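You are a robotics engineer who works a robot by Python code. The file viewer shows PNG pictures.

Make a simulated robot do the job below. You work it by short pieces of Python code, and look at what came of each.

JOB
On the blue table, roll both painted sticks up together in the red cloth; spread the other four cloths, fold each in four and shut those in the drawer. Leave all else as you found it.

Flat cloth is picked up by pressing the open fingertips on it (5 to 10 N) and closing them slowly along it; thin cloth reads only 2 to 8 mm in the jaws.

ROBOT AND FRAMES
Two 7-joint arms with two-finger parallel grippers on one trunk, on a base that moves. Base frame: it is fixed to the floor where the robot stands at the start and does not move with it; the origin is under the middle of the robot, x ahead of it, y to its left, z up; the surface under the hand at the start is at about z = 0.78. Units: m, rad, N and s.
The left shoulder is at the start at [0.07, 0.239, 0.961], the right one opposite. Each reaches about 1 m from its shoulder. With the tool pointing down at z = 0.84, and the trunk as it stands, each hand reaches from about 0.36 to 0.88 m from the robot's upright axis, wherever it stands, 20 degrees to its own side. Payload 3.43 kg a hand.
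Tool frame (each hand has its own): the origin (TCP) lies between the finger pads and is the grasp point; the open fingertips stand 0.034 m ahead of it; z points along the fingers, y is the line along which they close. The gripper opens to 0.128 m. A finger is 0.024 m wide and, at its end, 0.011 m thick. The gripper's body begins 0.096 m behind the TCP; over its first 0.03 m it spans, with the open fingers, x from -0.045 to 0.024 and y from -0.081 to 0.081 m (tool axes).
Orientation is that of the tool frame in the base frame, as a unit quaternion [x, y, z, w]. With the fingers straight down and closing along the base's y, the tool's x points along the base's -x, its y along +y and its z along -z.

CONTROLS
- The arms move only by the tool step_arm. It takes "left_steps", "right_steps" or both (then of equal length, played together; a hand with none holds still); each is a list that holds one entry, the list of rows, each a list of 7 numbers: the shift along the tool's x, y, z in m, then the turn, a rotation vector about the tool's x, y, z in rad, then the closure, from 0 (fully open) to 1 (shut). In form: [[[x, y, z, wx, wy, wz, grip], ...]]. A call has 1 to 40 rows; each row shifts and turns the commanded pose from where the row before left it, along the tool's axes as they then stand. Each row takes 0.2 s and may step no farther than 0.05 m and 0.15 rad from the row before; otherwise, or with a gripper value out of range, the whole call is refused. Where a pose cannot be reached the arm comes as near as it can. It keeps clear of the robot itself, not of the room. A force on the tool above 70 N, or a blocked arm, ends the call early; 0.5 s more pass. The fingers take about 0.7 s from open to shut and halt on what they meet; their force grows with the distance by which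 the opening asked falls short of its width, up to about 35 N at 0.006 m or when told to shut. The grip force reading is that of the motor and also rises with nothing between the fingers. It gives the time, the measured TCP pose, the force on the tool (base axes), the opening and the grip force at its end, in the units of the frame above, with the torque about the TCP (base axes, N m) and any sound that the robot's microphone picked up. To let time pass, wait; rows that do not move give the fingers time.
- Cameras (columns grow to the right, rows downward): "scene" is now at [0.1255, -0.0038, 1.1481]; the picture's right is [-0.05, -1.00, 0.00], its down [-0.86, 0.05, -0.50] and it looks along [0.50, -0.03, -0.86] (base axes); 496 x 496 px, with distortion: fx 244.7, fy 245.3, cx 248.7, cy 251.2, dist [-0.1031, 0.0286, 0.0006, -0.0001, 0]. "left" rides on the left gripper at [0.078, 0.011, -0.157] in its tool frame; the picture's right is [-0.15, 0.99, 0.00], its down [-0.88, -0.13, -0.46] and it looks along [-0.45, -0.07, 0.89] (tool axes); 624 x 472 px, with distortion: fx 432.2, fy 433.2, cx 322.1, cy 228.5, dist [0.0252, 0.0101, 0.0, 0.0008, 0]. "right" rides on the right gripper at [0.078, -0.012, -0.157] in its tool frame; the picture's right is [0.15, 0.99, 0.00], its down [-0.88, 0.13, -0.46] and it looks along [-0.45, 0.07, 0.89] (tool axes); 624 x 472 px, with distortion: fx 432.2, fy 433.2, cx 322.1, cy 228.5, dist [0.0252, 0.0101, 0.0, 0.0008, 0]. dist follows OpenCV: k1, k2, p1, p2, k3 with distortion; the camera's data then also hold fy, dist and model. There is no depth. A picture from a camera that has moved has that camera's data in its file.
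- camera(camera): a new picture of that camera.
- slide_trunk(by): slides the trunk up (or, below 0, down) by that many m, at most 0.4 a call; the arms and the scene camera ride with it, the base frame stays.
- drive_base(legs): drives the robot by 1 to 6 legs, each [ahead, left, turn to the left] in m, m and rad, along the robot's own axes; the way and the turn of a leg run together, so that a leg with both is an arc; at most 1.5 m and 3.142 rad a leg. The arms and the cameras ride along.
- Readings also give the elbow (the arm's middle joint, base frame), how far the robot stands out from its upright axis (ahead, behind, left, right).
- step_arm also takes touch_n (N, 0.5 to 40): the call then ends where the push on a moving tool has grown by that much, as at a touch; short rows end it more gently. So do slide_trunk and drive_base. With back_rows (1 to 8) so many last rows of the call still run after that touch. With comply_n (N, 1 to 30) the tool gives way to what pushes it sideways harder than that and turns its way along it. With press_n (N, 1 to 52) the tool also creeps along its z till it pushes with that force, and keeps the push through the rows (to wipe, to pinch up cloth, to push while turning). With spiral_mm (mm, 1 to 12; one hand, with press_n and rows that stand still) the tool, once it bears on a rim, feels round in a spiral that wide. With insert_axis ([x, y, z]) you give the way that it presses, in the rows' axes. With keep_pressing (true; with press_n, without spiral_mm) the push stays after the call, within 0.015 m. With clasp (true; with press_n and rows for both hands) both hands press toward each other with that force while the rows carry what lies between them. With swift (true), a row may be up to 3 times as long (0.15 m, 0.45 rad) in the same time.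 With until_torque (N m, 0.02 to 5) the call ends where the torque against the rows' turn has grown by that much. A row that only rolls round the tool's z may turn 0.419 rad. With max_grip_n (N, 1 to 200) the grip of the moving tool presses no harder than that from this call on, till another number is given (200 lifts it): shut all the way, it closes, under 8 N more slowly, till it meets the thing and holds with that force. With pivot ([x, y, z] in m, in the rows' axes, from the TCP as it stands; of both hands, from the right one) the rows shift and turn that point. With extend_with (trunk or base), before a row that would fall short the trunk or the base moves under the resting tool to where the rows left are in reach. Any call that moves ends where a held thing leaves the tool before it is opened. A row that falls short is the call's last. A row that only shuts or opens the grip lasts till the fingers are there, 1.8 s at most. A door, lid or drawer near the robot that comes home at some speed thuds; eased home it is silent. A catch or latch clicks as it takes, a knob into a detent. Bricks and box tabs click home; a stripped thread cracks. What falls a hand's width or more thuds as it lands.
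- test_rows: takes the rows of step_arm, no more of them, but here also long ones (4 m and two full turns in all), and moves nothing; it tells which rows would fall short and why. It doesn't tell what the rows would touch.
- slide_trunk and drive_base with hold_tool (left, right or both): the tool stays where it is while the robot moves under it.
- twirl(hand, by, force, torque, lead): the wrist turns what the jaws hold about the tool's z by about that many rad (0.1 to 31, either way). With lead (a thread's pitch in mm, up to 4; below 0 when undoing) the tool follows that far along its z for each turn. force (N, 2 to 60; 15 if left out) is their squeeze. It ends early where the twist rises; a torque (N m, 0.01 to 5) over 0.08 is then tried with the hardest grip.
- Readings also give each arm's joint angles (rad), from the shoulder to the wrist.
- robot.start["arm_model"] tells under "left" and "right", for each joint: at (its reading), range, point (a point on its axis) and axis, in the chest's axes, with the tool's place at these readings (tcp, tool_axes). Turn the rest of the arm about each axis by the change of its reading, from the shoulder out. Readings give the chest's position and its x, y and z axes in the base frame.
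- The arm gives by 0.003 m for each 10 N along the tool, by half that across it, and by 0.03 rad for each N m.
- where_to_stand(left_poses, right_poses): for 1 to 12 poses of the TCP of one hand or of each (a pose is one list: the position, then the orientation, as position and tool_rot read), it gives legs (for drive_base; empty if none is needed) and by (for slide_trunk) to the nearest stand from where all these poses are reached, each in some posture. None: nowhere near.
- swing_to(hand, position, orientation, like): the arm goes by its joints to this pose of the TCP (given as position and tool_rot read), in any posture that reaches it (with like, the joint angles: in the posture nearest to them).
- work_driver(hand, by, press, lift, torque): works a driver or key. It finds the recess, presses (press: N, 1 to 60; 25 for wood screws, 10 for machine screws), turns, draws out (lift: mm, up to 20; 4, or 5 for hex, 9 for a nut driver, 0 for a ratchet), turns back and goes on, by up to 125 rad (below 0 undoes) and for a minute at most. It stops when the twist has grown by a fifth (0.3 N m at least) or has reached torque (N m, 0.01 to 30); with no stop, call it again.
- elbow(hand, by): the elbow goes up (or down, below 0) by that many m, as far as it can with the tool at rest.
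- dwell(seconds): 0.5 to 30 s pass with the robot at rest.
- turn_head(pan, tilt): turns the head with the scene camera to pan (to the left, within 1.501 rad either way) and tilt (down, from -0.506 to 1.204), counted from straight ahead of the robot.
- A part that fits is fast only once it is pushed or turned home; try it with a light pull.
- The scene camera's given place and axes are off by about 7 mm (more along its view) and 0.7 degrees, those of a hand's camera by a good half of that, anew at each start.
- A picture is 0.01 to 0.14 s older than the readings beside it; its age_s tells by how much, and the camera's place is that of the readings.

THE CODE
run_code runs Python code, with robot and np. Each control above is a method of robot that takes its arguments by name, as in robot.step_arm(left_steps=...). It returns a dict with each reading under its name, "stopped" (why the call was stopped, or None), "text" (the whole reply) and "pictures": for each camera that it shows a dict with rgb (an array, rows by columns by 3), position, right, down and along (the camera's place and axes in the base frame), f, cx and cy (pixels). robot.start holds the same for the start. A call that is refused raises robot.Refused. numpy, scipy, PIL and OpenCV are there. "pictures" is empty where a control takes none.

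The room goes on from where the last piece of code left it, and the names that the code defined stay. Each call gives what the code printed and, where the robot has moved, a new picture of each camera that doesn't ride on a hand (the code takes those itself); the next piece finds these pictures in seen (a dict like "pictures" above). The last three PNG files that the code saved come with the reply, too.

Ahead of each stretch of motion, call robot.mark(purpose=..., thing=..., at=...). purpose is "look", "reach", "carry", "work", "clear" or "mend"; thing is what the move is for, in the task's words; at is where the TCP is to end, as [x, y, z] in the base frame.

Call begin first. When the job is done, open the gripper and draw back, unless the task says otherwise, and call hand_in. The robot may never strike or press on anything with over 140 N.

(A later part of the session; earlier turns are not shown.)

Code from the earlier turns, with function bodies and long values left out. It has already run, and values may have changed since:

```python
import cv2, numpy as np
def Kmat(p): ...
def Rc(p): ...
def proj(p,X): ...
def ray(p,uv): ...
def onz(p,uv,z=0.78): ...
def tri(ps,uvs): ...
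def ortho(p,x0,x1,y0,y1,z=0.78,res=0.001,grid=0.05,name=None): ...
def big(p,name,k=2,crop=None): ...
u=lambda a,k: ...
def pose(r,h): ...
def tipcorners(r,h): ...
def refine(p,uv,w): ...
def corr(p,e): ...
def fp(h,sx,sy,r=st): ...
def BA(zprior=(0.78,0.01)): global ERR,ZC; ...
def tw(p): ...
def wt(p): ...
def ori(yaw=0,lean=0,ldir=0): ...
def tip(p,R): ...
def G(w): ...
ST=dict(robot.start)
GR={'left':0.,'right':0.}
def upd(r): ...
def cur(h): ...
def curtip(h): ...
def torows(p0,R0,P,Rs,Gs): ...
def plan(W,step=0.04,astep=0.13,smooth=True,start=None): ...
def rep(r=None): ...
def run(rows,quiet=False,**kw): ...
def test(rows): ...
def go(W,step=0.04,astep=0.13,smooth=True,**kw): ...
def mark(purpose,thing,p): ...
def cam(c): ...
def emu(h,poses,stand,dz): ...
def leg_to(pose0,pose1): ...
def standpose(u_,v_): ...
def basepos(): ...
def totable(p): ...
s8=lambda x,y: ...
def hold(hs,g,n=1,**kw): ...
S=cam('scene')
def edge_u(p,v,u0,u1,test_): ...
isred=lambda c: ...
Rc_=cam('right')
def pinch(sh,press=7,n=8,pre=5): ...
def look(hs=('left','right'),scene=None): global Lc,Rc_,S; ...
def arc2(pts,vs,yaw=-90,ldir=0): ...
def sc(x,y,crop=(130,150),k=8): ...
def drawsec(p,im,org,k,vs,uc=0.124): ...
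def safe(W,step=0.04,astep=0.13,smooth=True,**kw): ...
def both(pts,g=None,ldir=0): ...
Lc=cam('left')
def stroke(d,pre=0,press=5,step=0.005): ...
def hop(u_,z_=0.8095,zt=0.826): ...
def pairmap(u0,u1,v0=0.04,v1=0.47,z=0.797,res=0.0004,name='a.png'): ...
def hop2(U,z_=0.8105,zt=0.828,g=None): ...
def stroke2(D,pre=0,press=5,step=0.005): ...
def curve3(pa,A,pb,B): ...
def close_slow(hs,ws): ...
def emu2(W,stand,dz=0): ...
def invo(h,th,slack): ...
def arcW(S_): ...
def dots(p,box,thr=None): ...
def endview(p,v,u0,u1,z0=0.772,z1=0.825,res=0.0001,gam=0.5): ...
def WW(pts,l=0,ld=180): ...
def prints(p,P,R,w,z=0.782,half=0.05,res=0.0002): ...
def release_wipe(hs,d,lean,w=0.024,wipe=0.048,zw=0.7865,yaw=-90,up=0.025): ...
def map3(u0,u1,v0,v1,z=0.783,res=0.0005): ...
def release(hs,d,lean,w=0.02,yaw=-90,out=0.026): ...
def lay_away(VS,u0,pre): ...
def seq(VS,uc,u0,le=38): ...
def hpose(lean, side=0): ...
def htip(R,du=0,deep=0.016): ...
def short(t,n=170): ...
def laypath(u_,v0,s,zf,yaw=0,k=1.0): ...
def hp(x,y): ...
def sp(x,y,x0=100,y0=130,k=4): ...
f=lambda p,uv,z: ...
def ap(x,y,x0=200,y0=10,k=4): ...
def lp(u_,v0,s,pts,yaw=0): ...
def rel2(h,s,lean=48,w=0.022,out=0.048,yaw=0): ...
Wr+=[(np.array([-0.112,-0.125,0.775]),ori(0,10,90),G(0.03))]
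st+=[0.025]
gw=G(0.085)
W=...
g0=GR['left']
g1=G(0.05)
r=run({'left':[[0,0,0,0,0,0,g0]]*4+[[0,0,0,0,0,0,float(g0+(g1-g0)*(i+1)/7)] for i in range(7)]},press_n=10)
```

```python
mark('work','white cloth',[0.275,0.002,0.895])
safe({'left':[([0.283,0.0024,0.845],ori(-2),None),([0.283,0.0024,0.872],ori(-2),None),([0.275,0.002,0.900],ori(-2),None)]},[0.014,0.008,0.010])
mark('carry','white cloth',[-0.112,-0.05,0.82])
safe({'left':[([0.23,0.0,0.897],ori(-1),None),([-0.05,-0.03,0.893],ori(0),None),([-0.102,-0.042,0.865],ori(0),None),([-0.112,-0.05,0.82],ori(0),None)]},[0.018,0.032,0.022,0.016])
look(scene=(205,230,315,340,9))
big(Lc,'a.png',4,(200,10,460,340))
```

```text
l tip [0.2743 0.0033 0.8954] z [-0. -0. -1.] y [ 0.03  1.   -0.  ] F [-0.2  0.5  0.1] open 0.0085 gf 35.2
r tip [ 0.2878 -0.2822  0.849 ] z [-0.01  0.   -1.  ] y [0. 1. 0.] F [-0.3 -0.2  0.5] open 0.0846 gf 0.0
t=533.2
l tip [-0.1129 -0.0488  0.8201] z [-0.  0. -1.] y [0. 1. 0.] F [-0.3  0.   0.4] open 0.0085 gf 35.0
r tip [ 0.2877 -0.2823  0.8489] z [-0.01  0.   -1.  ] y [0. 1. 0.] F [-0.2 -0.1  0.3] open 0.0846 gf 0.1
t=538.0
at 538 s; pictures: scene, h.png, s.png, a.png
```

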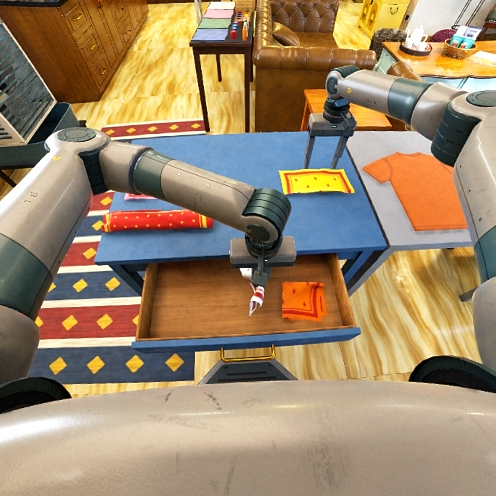

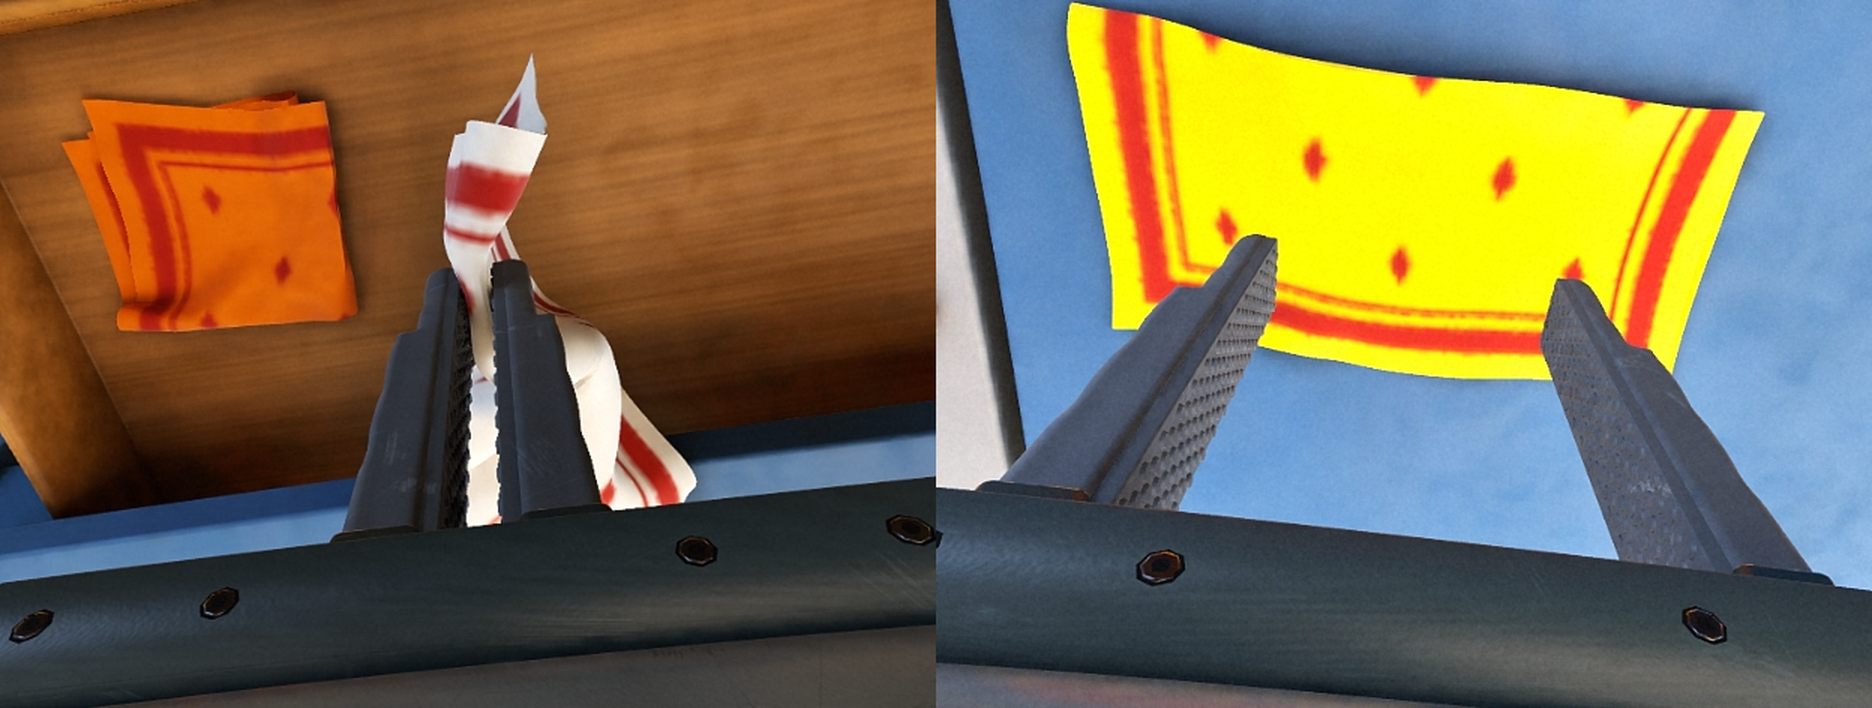

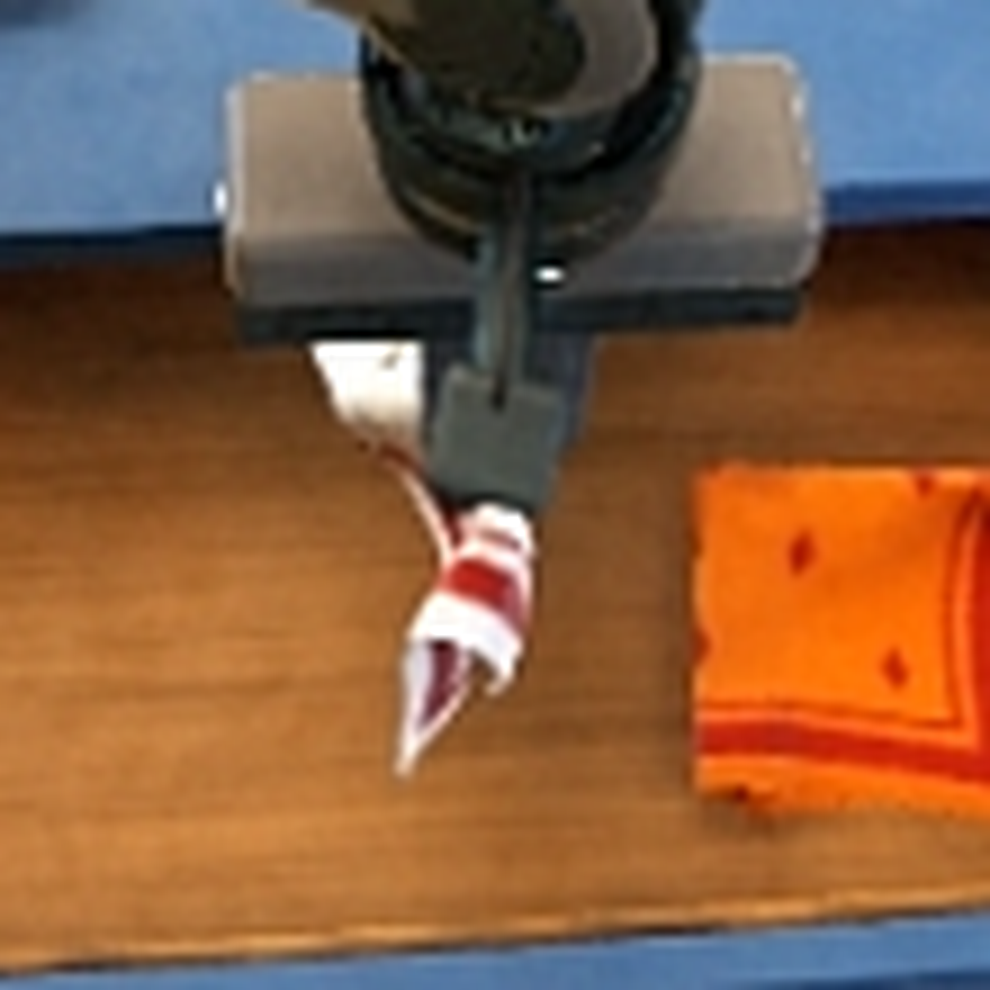

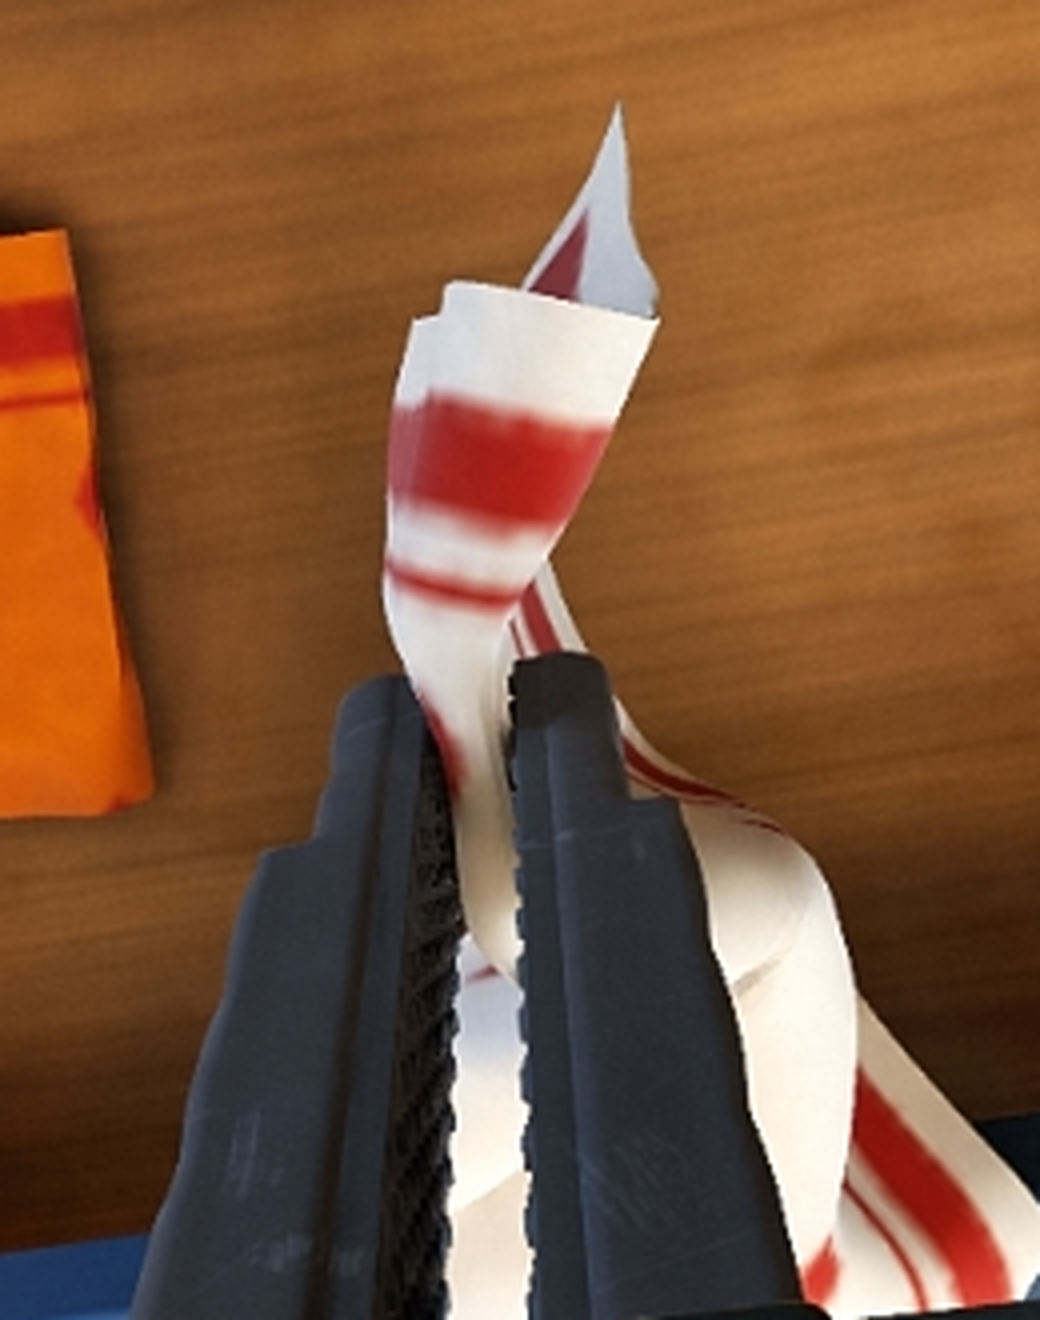

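```python
big(Lc,'a.png',4,(240,130,520,380))
big(S,'s.png',12,(215,215,305,325))
print([f(Lc,hp(*q),0.781) for q in [(697,481),(670,441),(685,502)]])
print(ST['left_joints'] if 'left_joints' in ST else [k for k in ST])
```

```text
[array([0.0063, 0.0308, 0.781 ]), array([-0.0174,  0.0194,  0.781 ]), array([0.0176, 0.0252, 0.781 ])]
['stopped', 'text', 'clock', 'left_position', 'left_tool_rot', 'left_contact_force', 'left_moment', 'left_opening', 'left_finger_force', 'left_joint angles', 'left_elbow', 'right_position', 'right_tool_rot', 'right_contact_force', 'right_moment', 'right_opening', 'right_finger_force', 'right_joint angles', 'right_elbow', 'trunk travel left (down, up)', 'robot x, y, heading', 'stands out', 'chest position', 'chest axes', 'head pan, tilt', 'pictures', 'arm_model', "right joints allow a turn about the tool's z of", 'left_mean force', 'right_mean force', "left joints allow a turn about the tool's z of", 'right hand out of reach, approached as far as the arm can', 'left_still pressing with', 'left hand out of reach, approached as far as the arm can']
at 538 s; pictures: a.png, s.png
```

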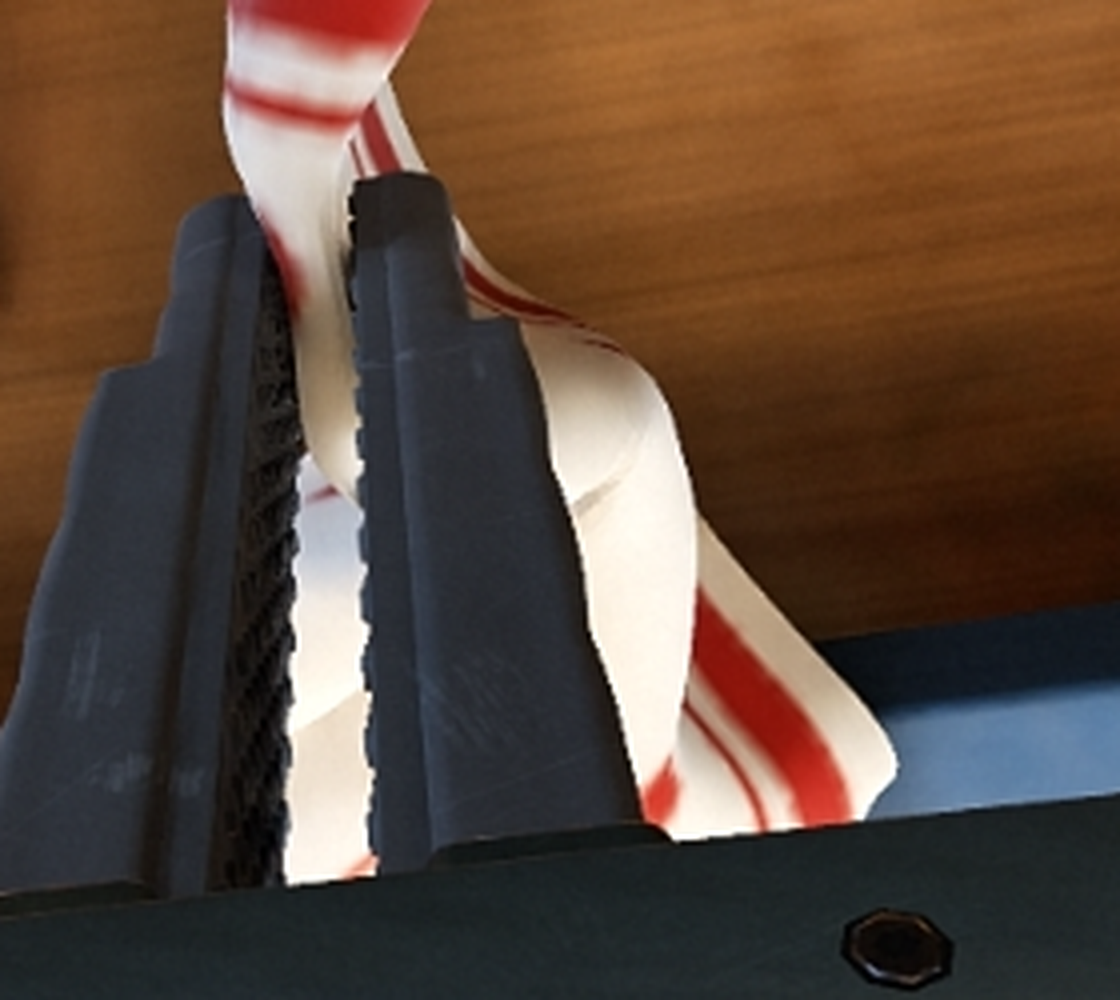

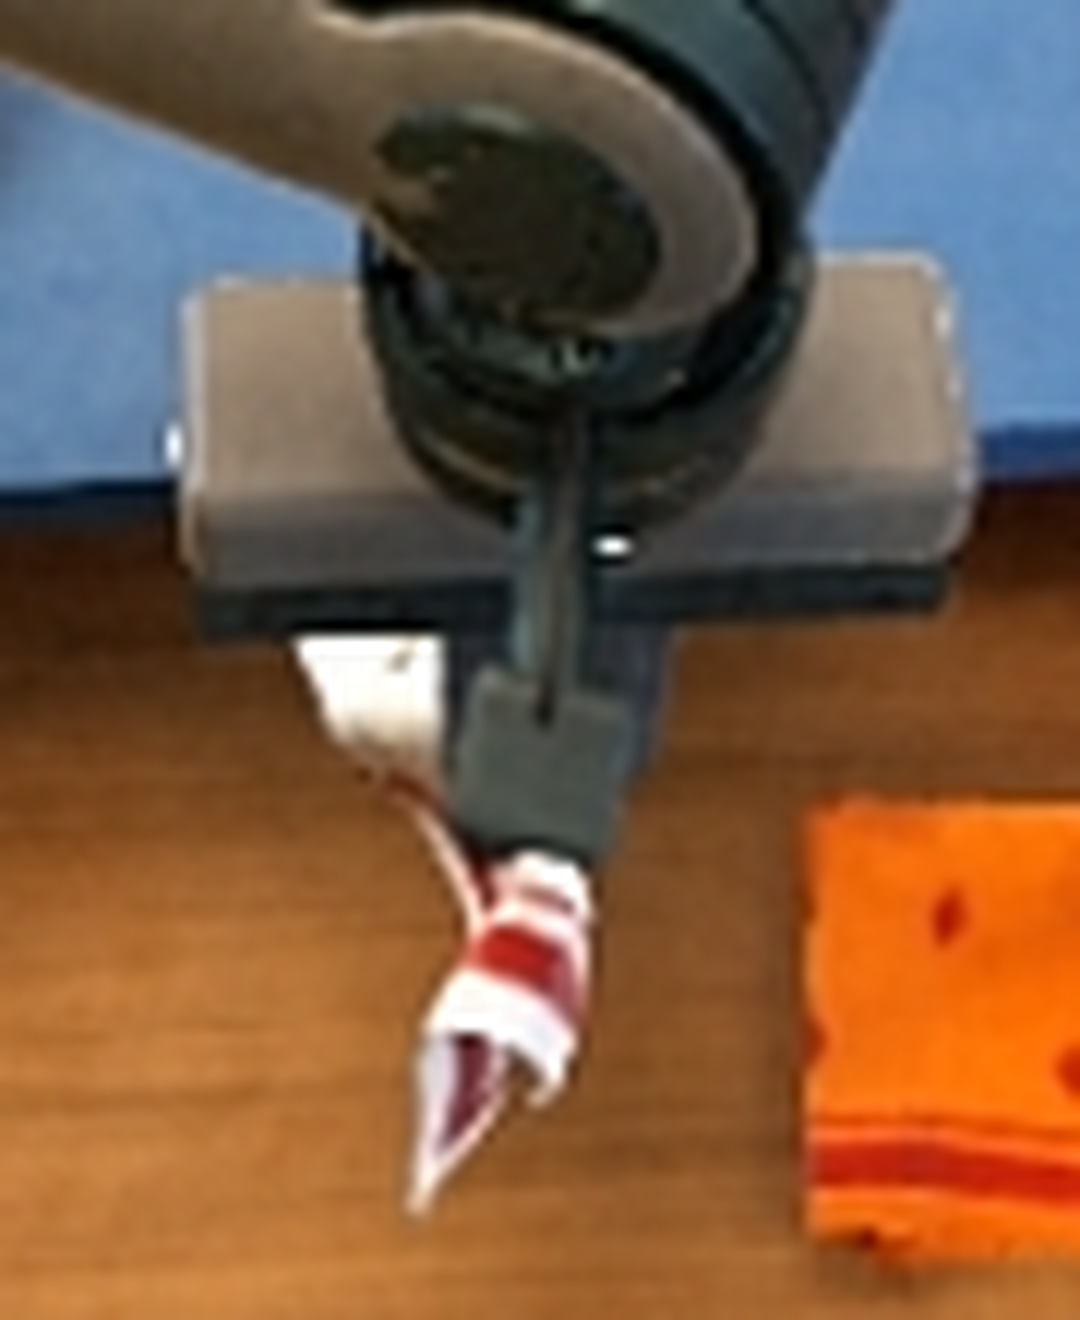

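```python
mark('mend','white cloth',[0.10,-0.05,1.015])
safe({'left':[([-0.085,-0.05,0.90],ori(0),None),([-0.02,-0.05,0.985],ori(0),None),([0.06,-0.05,1.012],ori(0),None),([0.10,-0.05,1.015],ori(0),None)]},[0.03,0.03,0.025,0.014])
look(scene=(195,150,305,260,9))
```

```text
l tip [ 0.1005 -0.049   1.0153] z [ 0.   -0.01 -1.  ] y [-0.    1.   -0.01] F [-0.5  0.2  0.2] open 0.0085 gf 35.0
r tip [ 0.2877 -0.2822  0.8489] z [-0.01  0.   -1.  ] y [0. 1. 0.] F [-0.  -0.4 -0.2] open 0.0846 gf 0.0
t=541.7
at 543 s; pictures: scene, h.png, s.png
```

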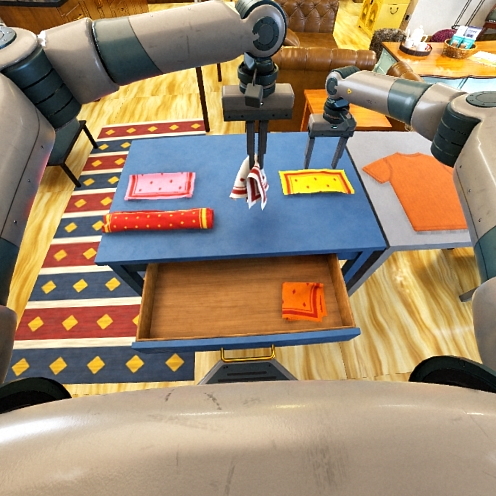

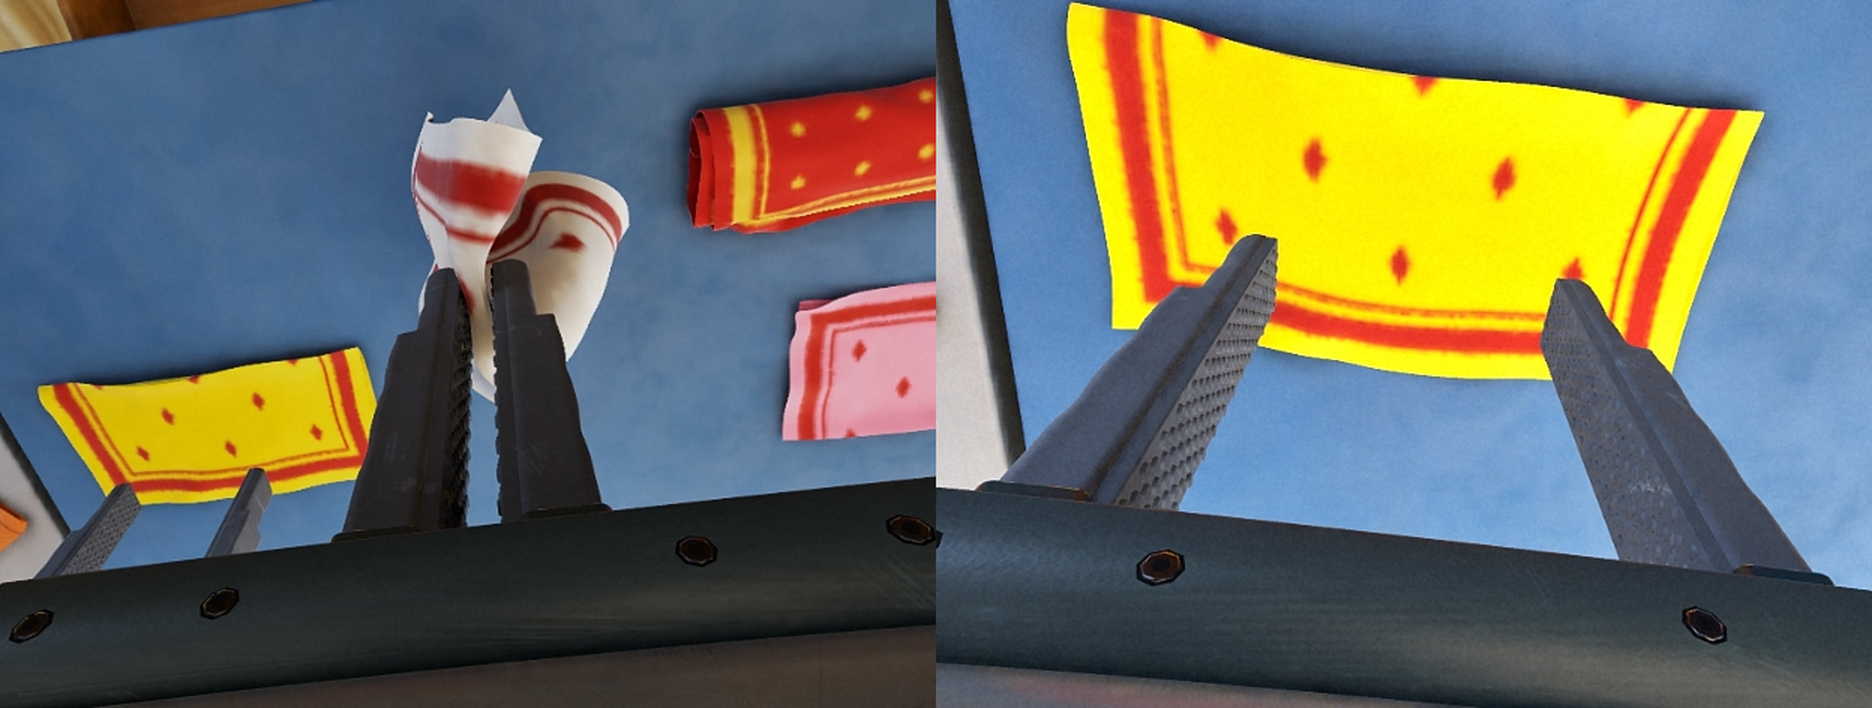

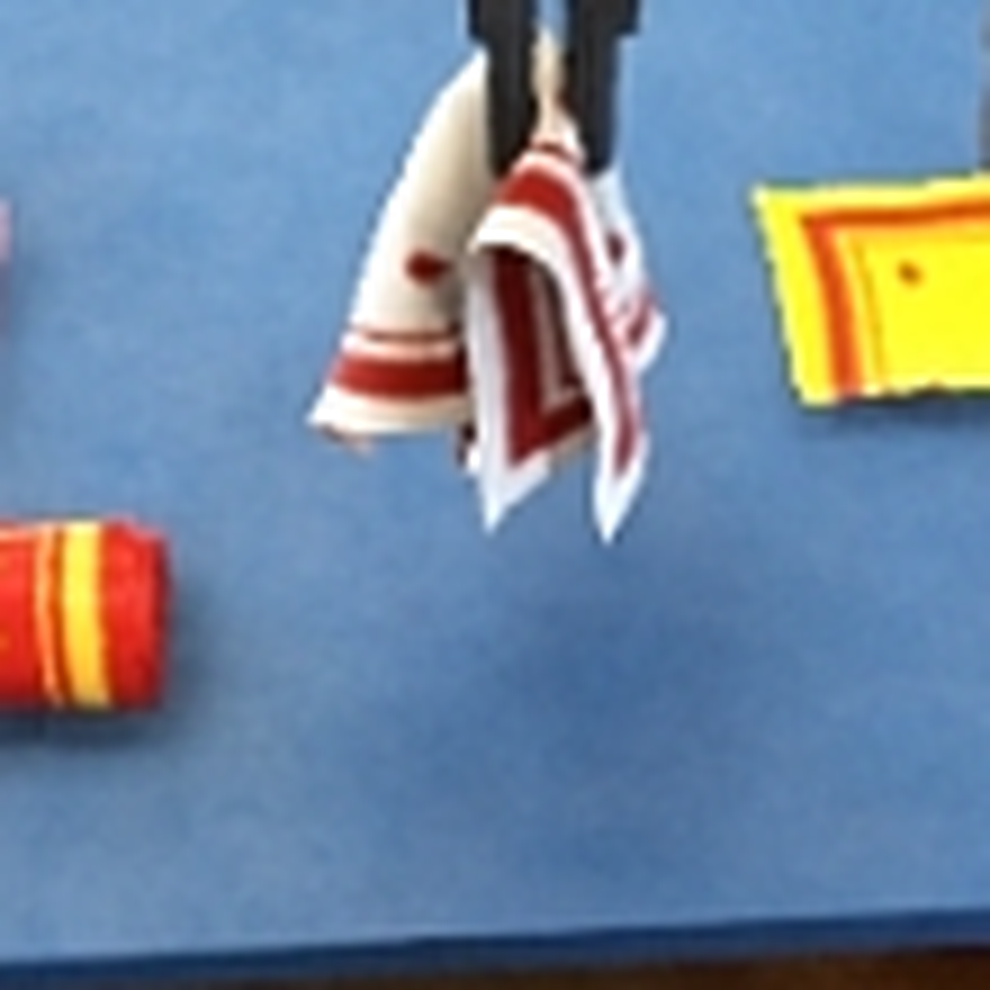

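```python
mark('mend','white cloth',[0.295,-0.055,0.80])
pts=[(0.092,0.992),(0.097,0.968),(0.125,0.945),(0.18,0.905),(0.235,0.853),(0.275,0.815),(0.295,0.80)]
safe({'left':[([u_,-0.055,z_],ori(0),None) for u_,z_ in pts]},[0.012,0.01,0.015,0.022,0.022,0.02,0.012])
look(scene=(195,150,305,260,9))
```

```text
NOT RUN: left hand would fall short: row 19, 20 (row 19: the arm is stretched; short by 0.014 m and 0.0 rad; no clear posture reaches the last pose from here; it does with the base 0.1 m ahead and 0.0 to the left; it does with the tool turned by [0.052, -0.524, 0.0] rad about the base axes; with extend_with the robot looks for a place from which the rows are in reach)
at 543 s; pictures: scene, h.png, s.png
```

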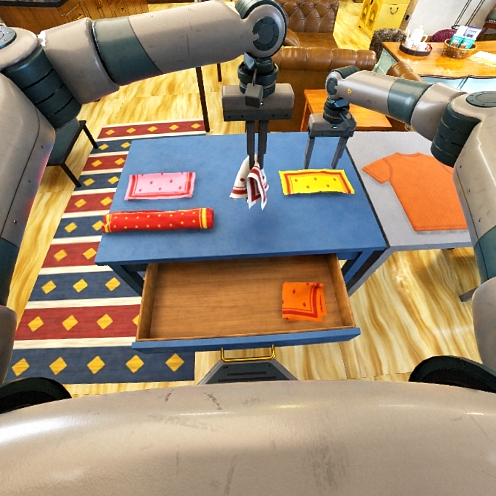

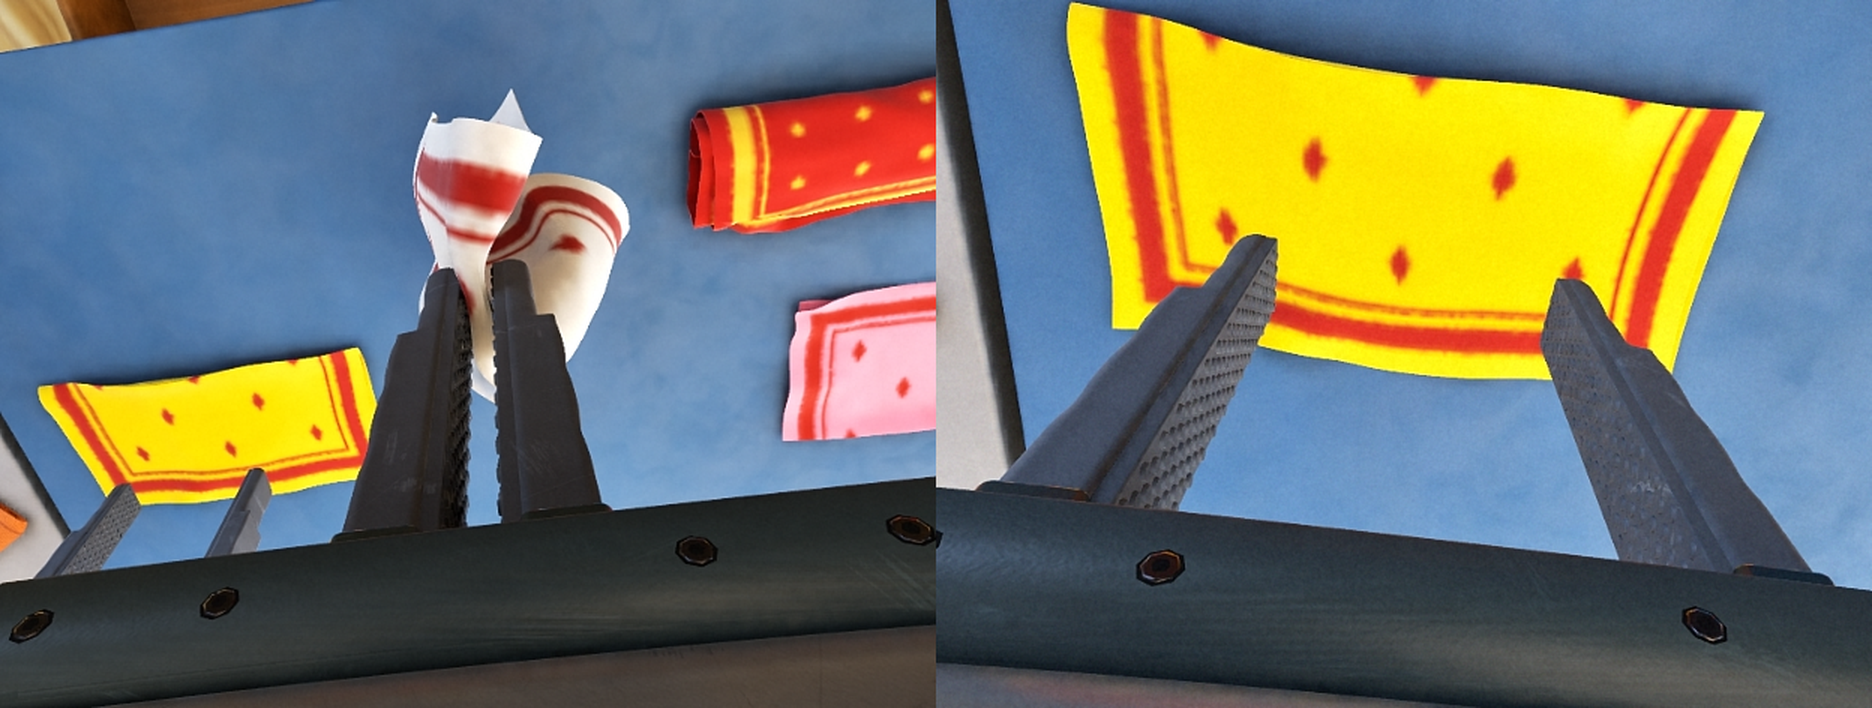

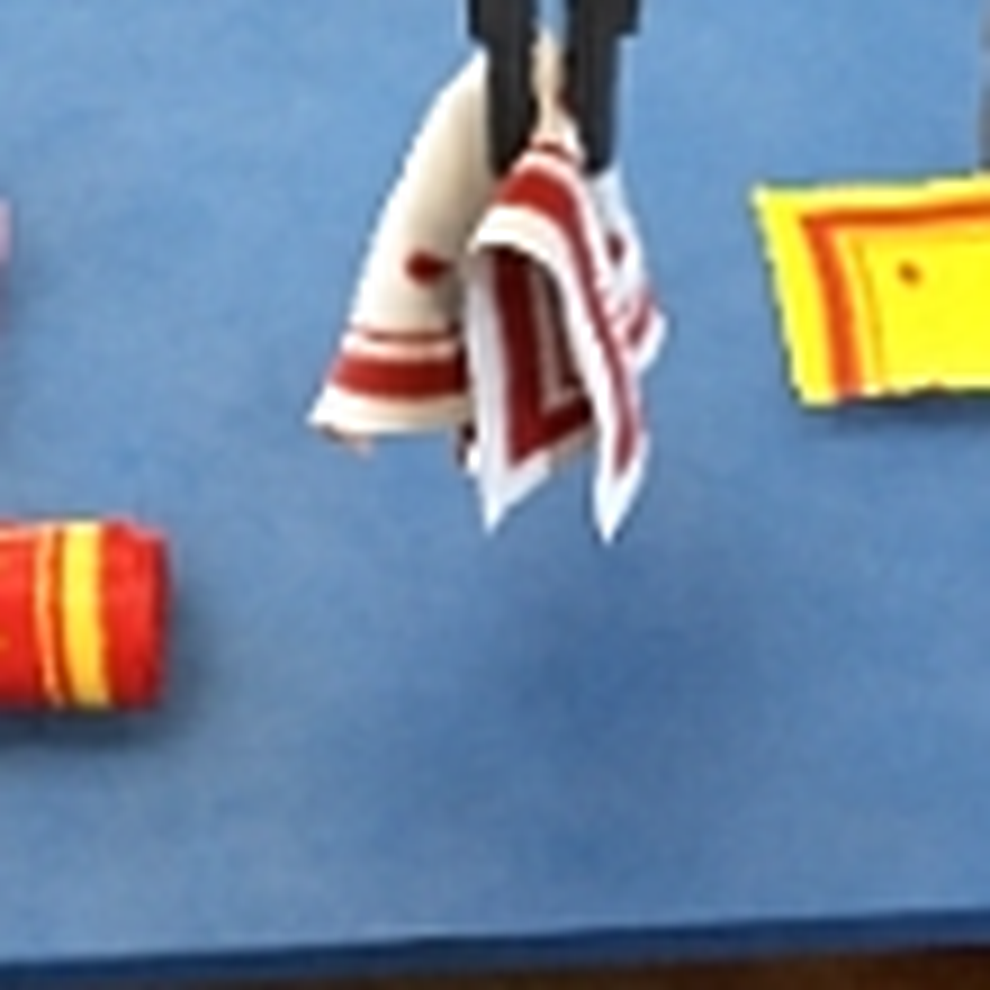

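```python
mark('mend','white cloth',[0.275,-0.055,0.80])
pts=[(0.075,0.995,0),(0.078,0.968,0),(0.105,0.945,0),(0.16,0.905,2),(0.215,0.853,5),(0.255,0.815,8),(0.277,0.80,10)]
safe({'left':[([u_,-0.055,z_],ori(0,l_,180),None) for u_,z_,l_ in pts]},[0.012,0.01,0.015,0.022,0.022,0.02,0.012])
look(scene=(195,150,305,260,9))
```

```text
l tip [ 0.2773 -0.0553  0.8008] z [ 0.17  0.   -0.98] y [0. 1. 0.] F [-0.2 -0.5  0.9] open 0.0085 gf 35.4
r tip [ 0.2878 -0.2822  0.8488] z [-0.01  0.   -1.  ] y [0. 1. 0.] F [-0.2  0.1  0. ] open 0.0846 gf 0.1
t=548.1
at 548 s; pictures: scene, h.png, s.png
```

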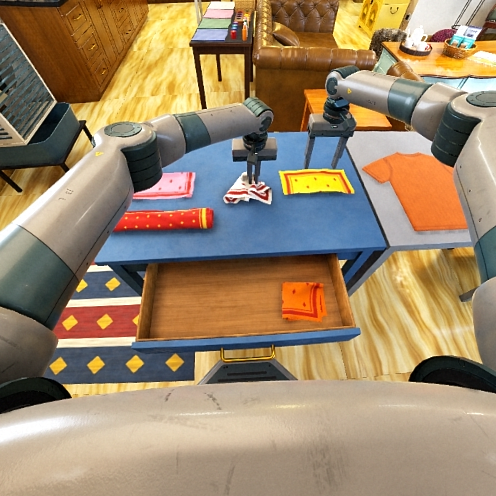

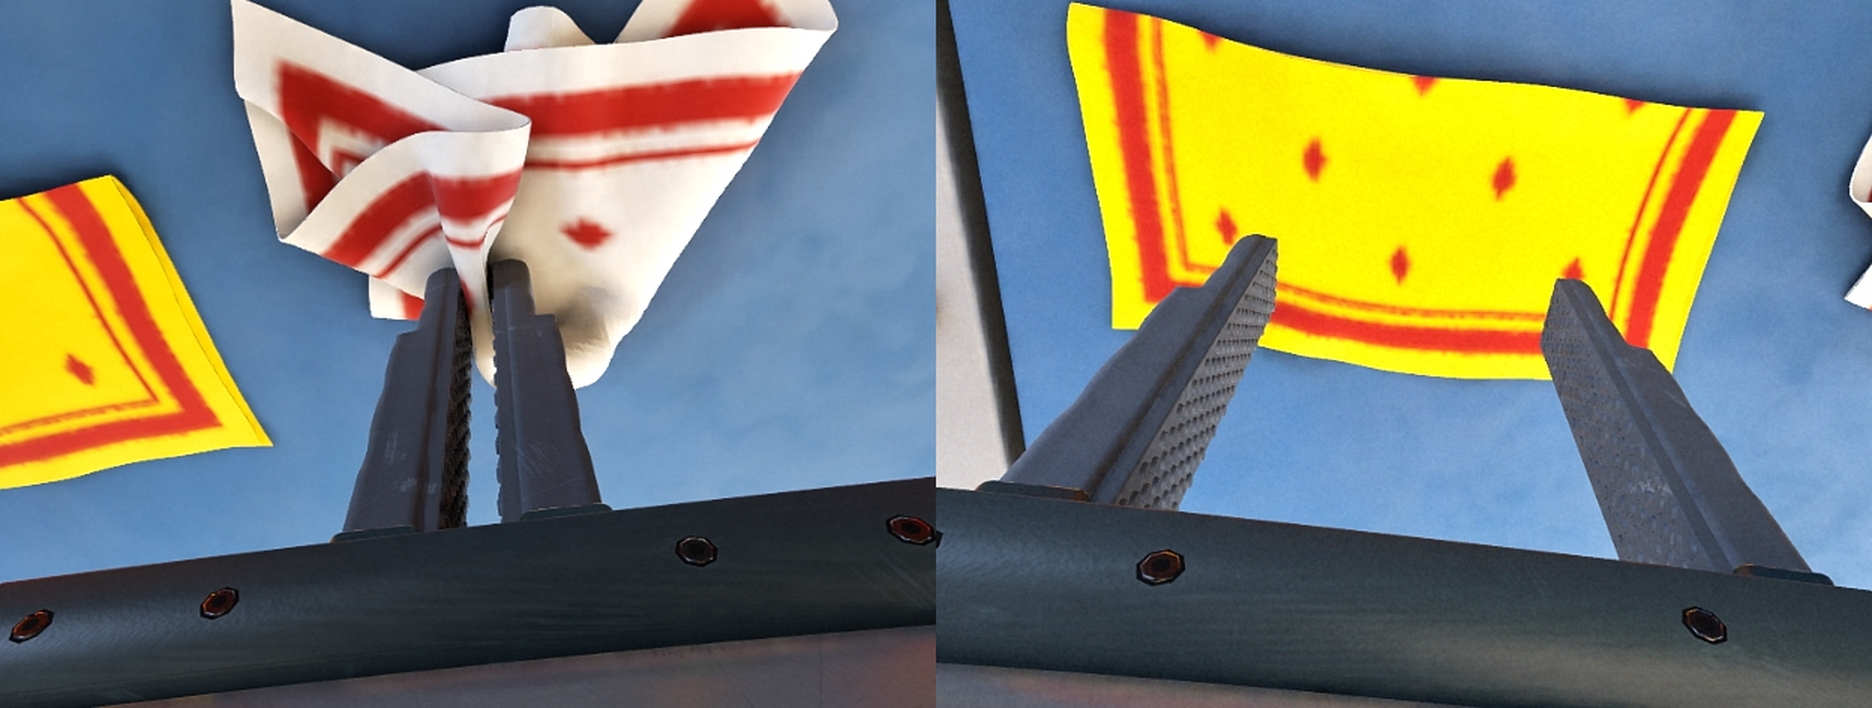

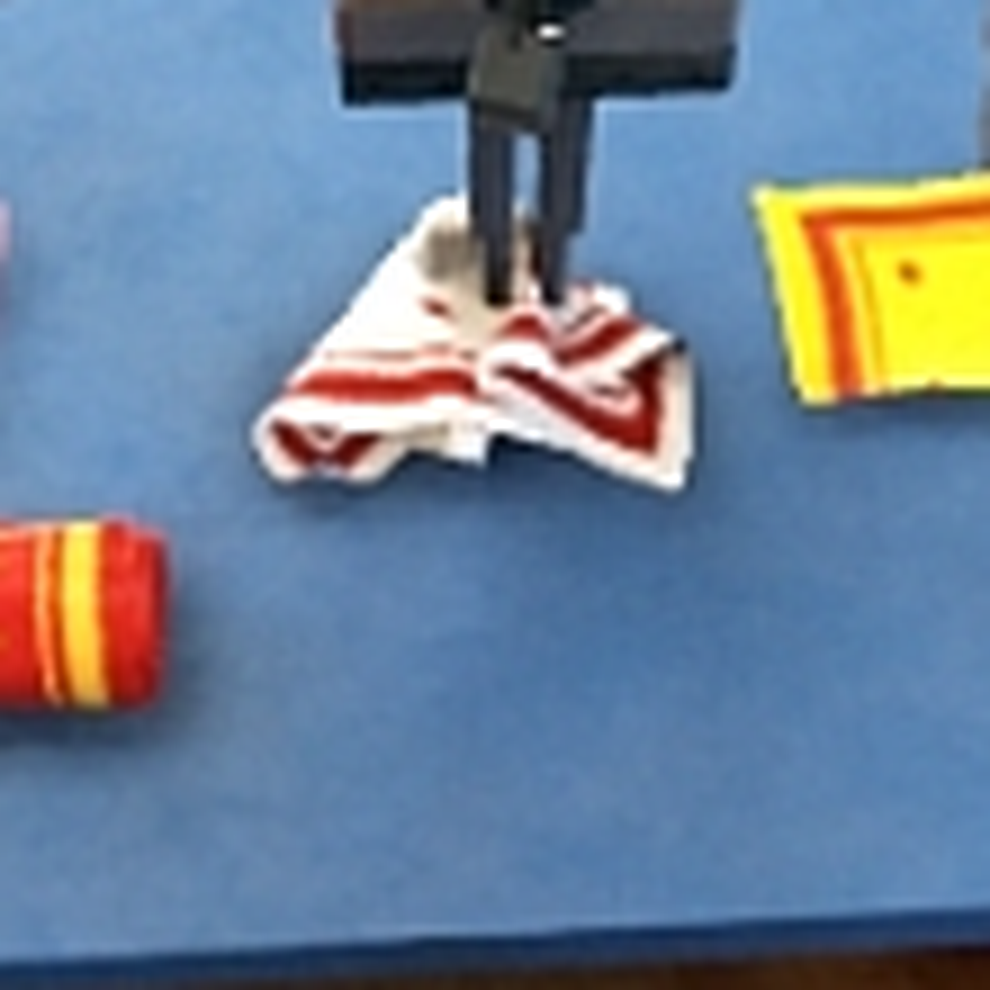

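```python
mark('mend','white cloth',[0.20,-0.02,0.865])
e=curtip('left')
safe({'left':[(e+[0,0,0.001],None,G(0.03)),(e+[0.002,0,0.04],ori(0,7,180),G(0.03)),([0.20,-0.02,0.865],ori(0),G(0.03))]},[0.0006,0.016,0.025])
look(scene=(205,160,290,220,14))
big(Lc,'a.png',3,(80,20,480,340))
ortho(Lc,0.12,0.36,-0.15,0.09,0.788,0.00025,0.02,'b.png')
```

```text
l tip [ 0.1998 -0.0194  0.8652] z [ 0.  0. -1.] y [0. 1. 0.] F [0.3 0.3 0.4] open 0.0299 gf 0.0
r tip [ 0.2878 -0.2823  0.8488] z [-0.01  0.   -1.  ] y [0. 1. 0.] F [ 0.3 -0.3 -0.1] open 0.0846 gf 0.1
t=550.7
at 551 s; pictures: scene, s.png, a.png, b.png
```

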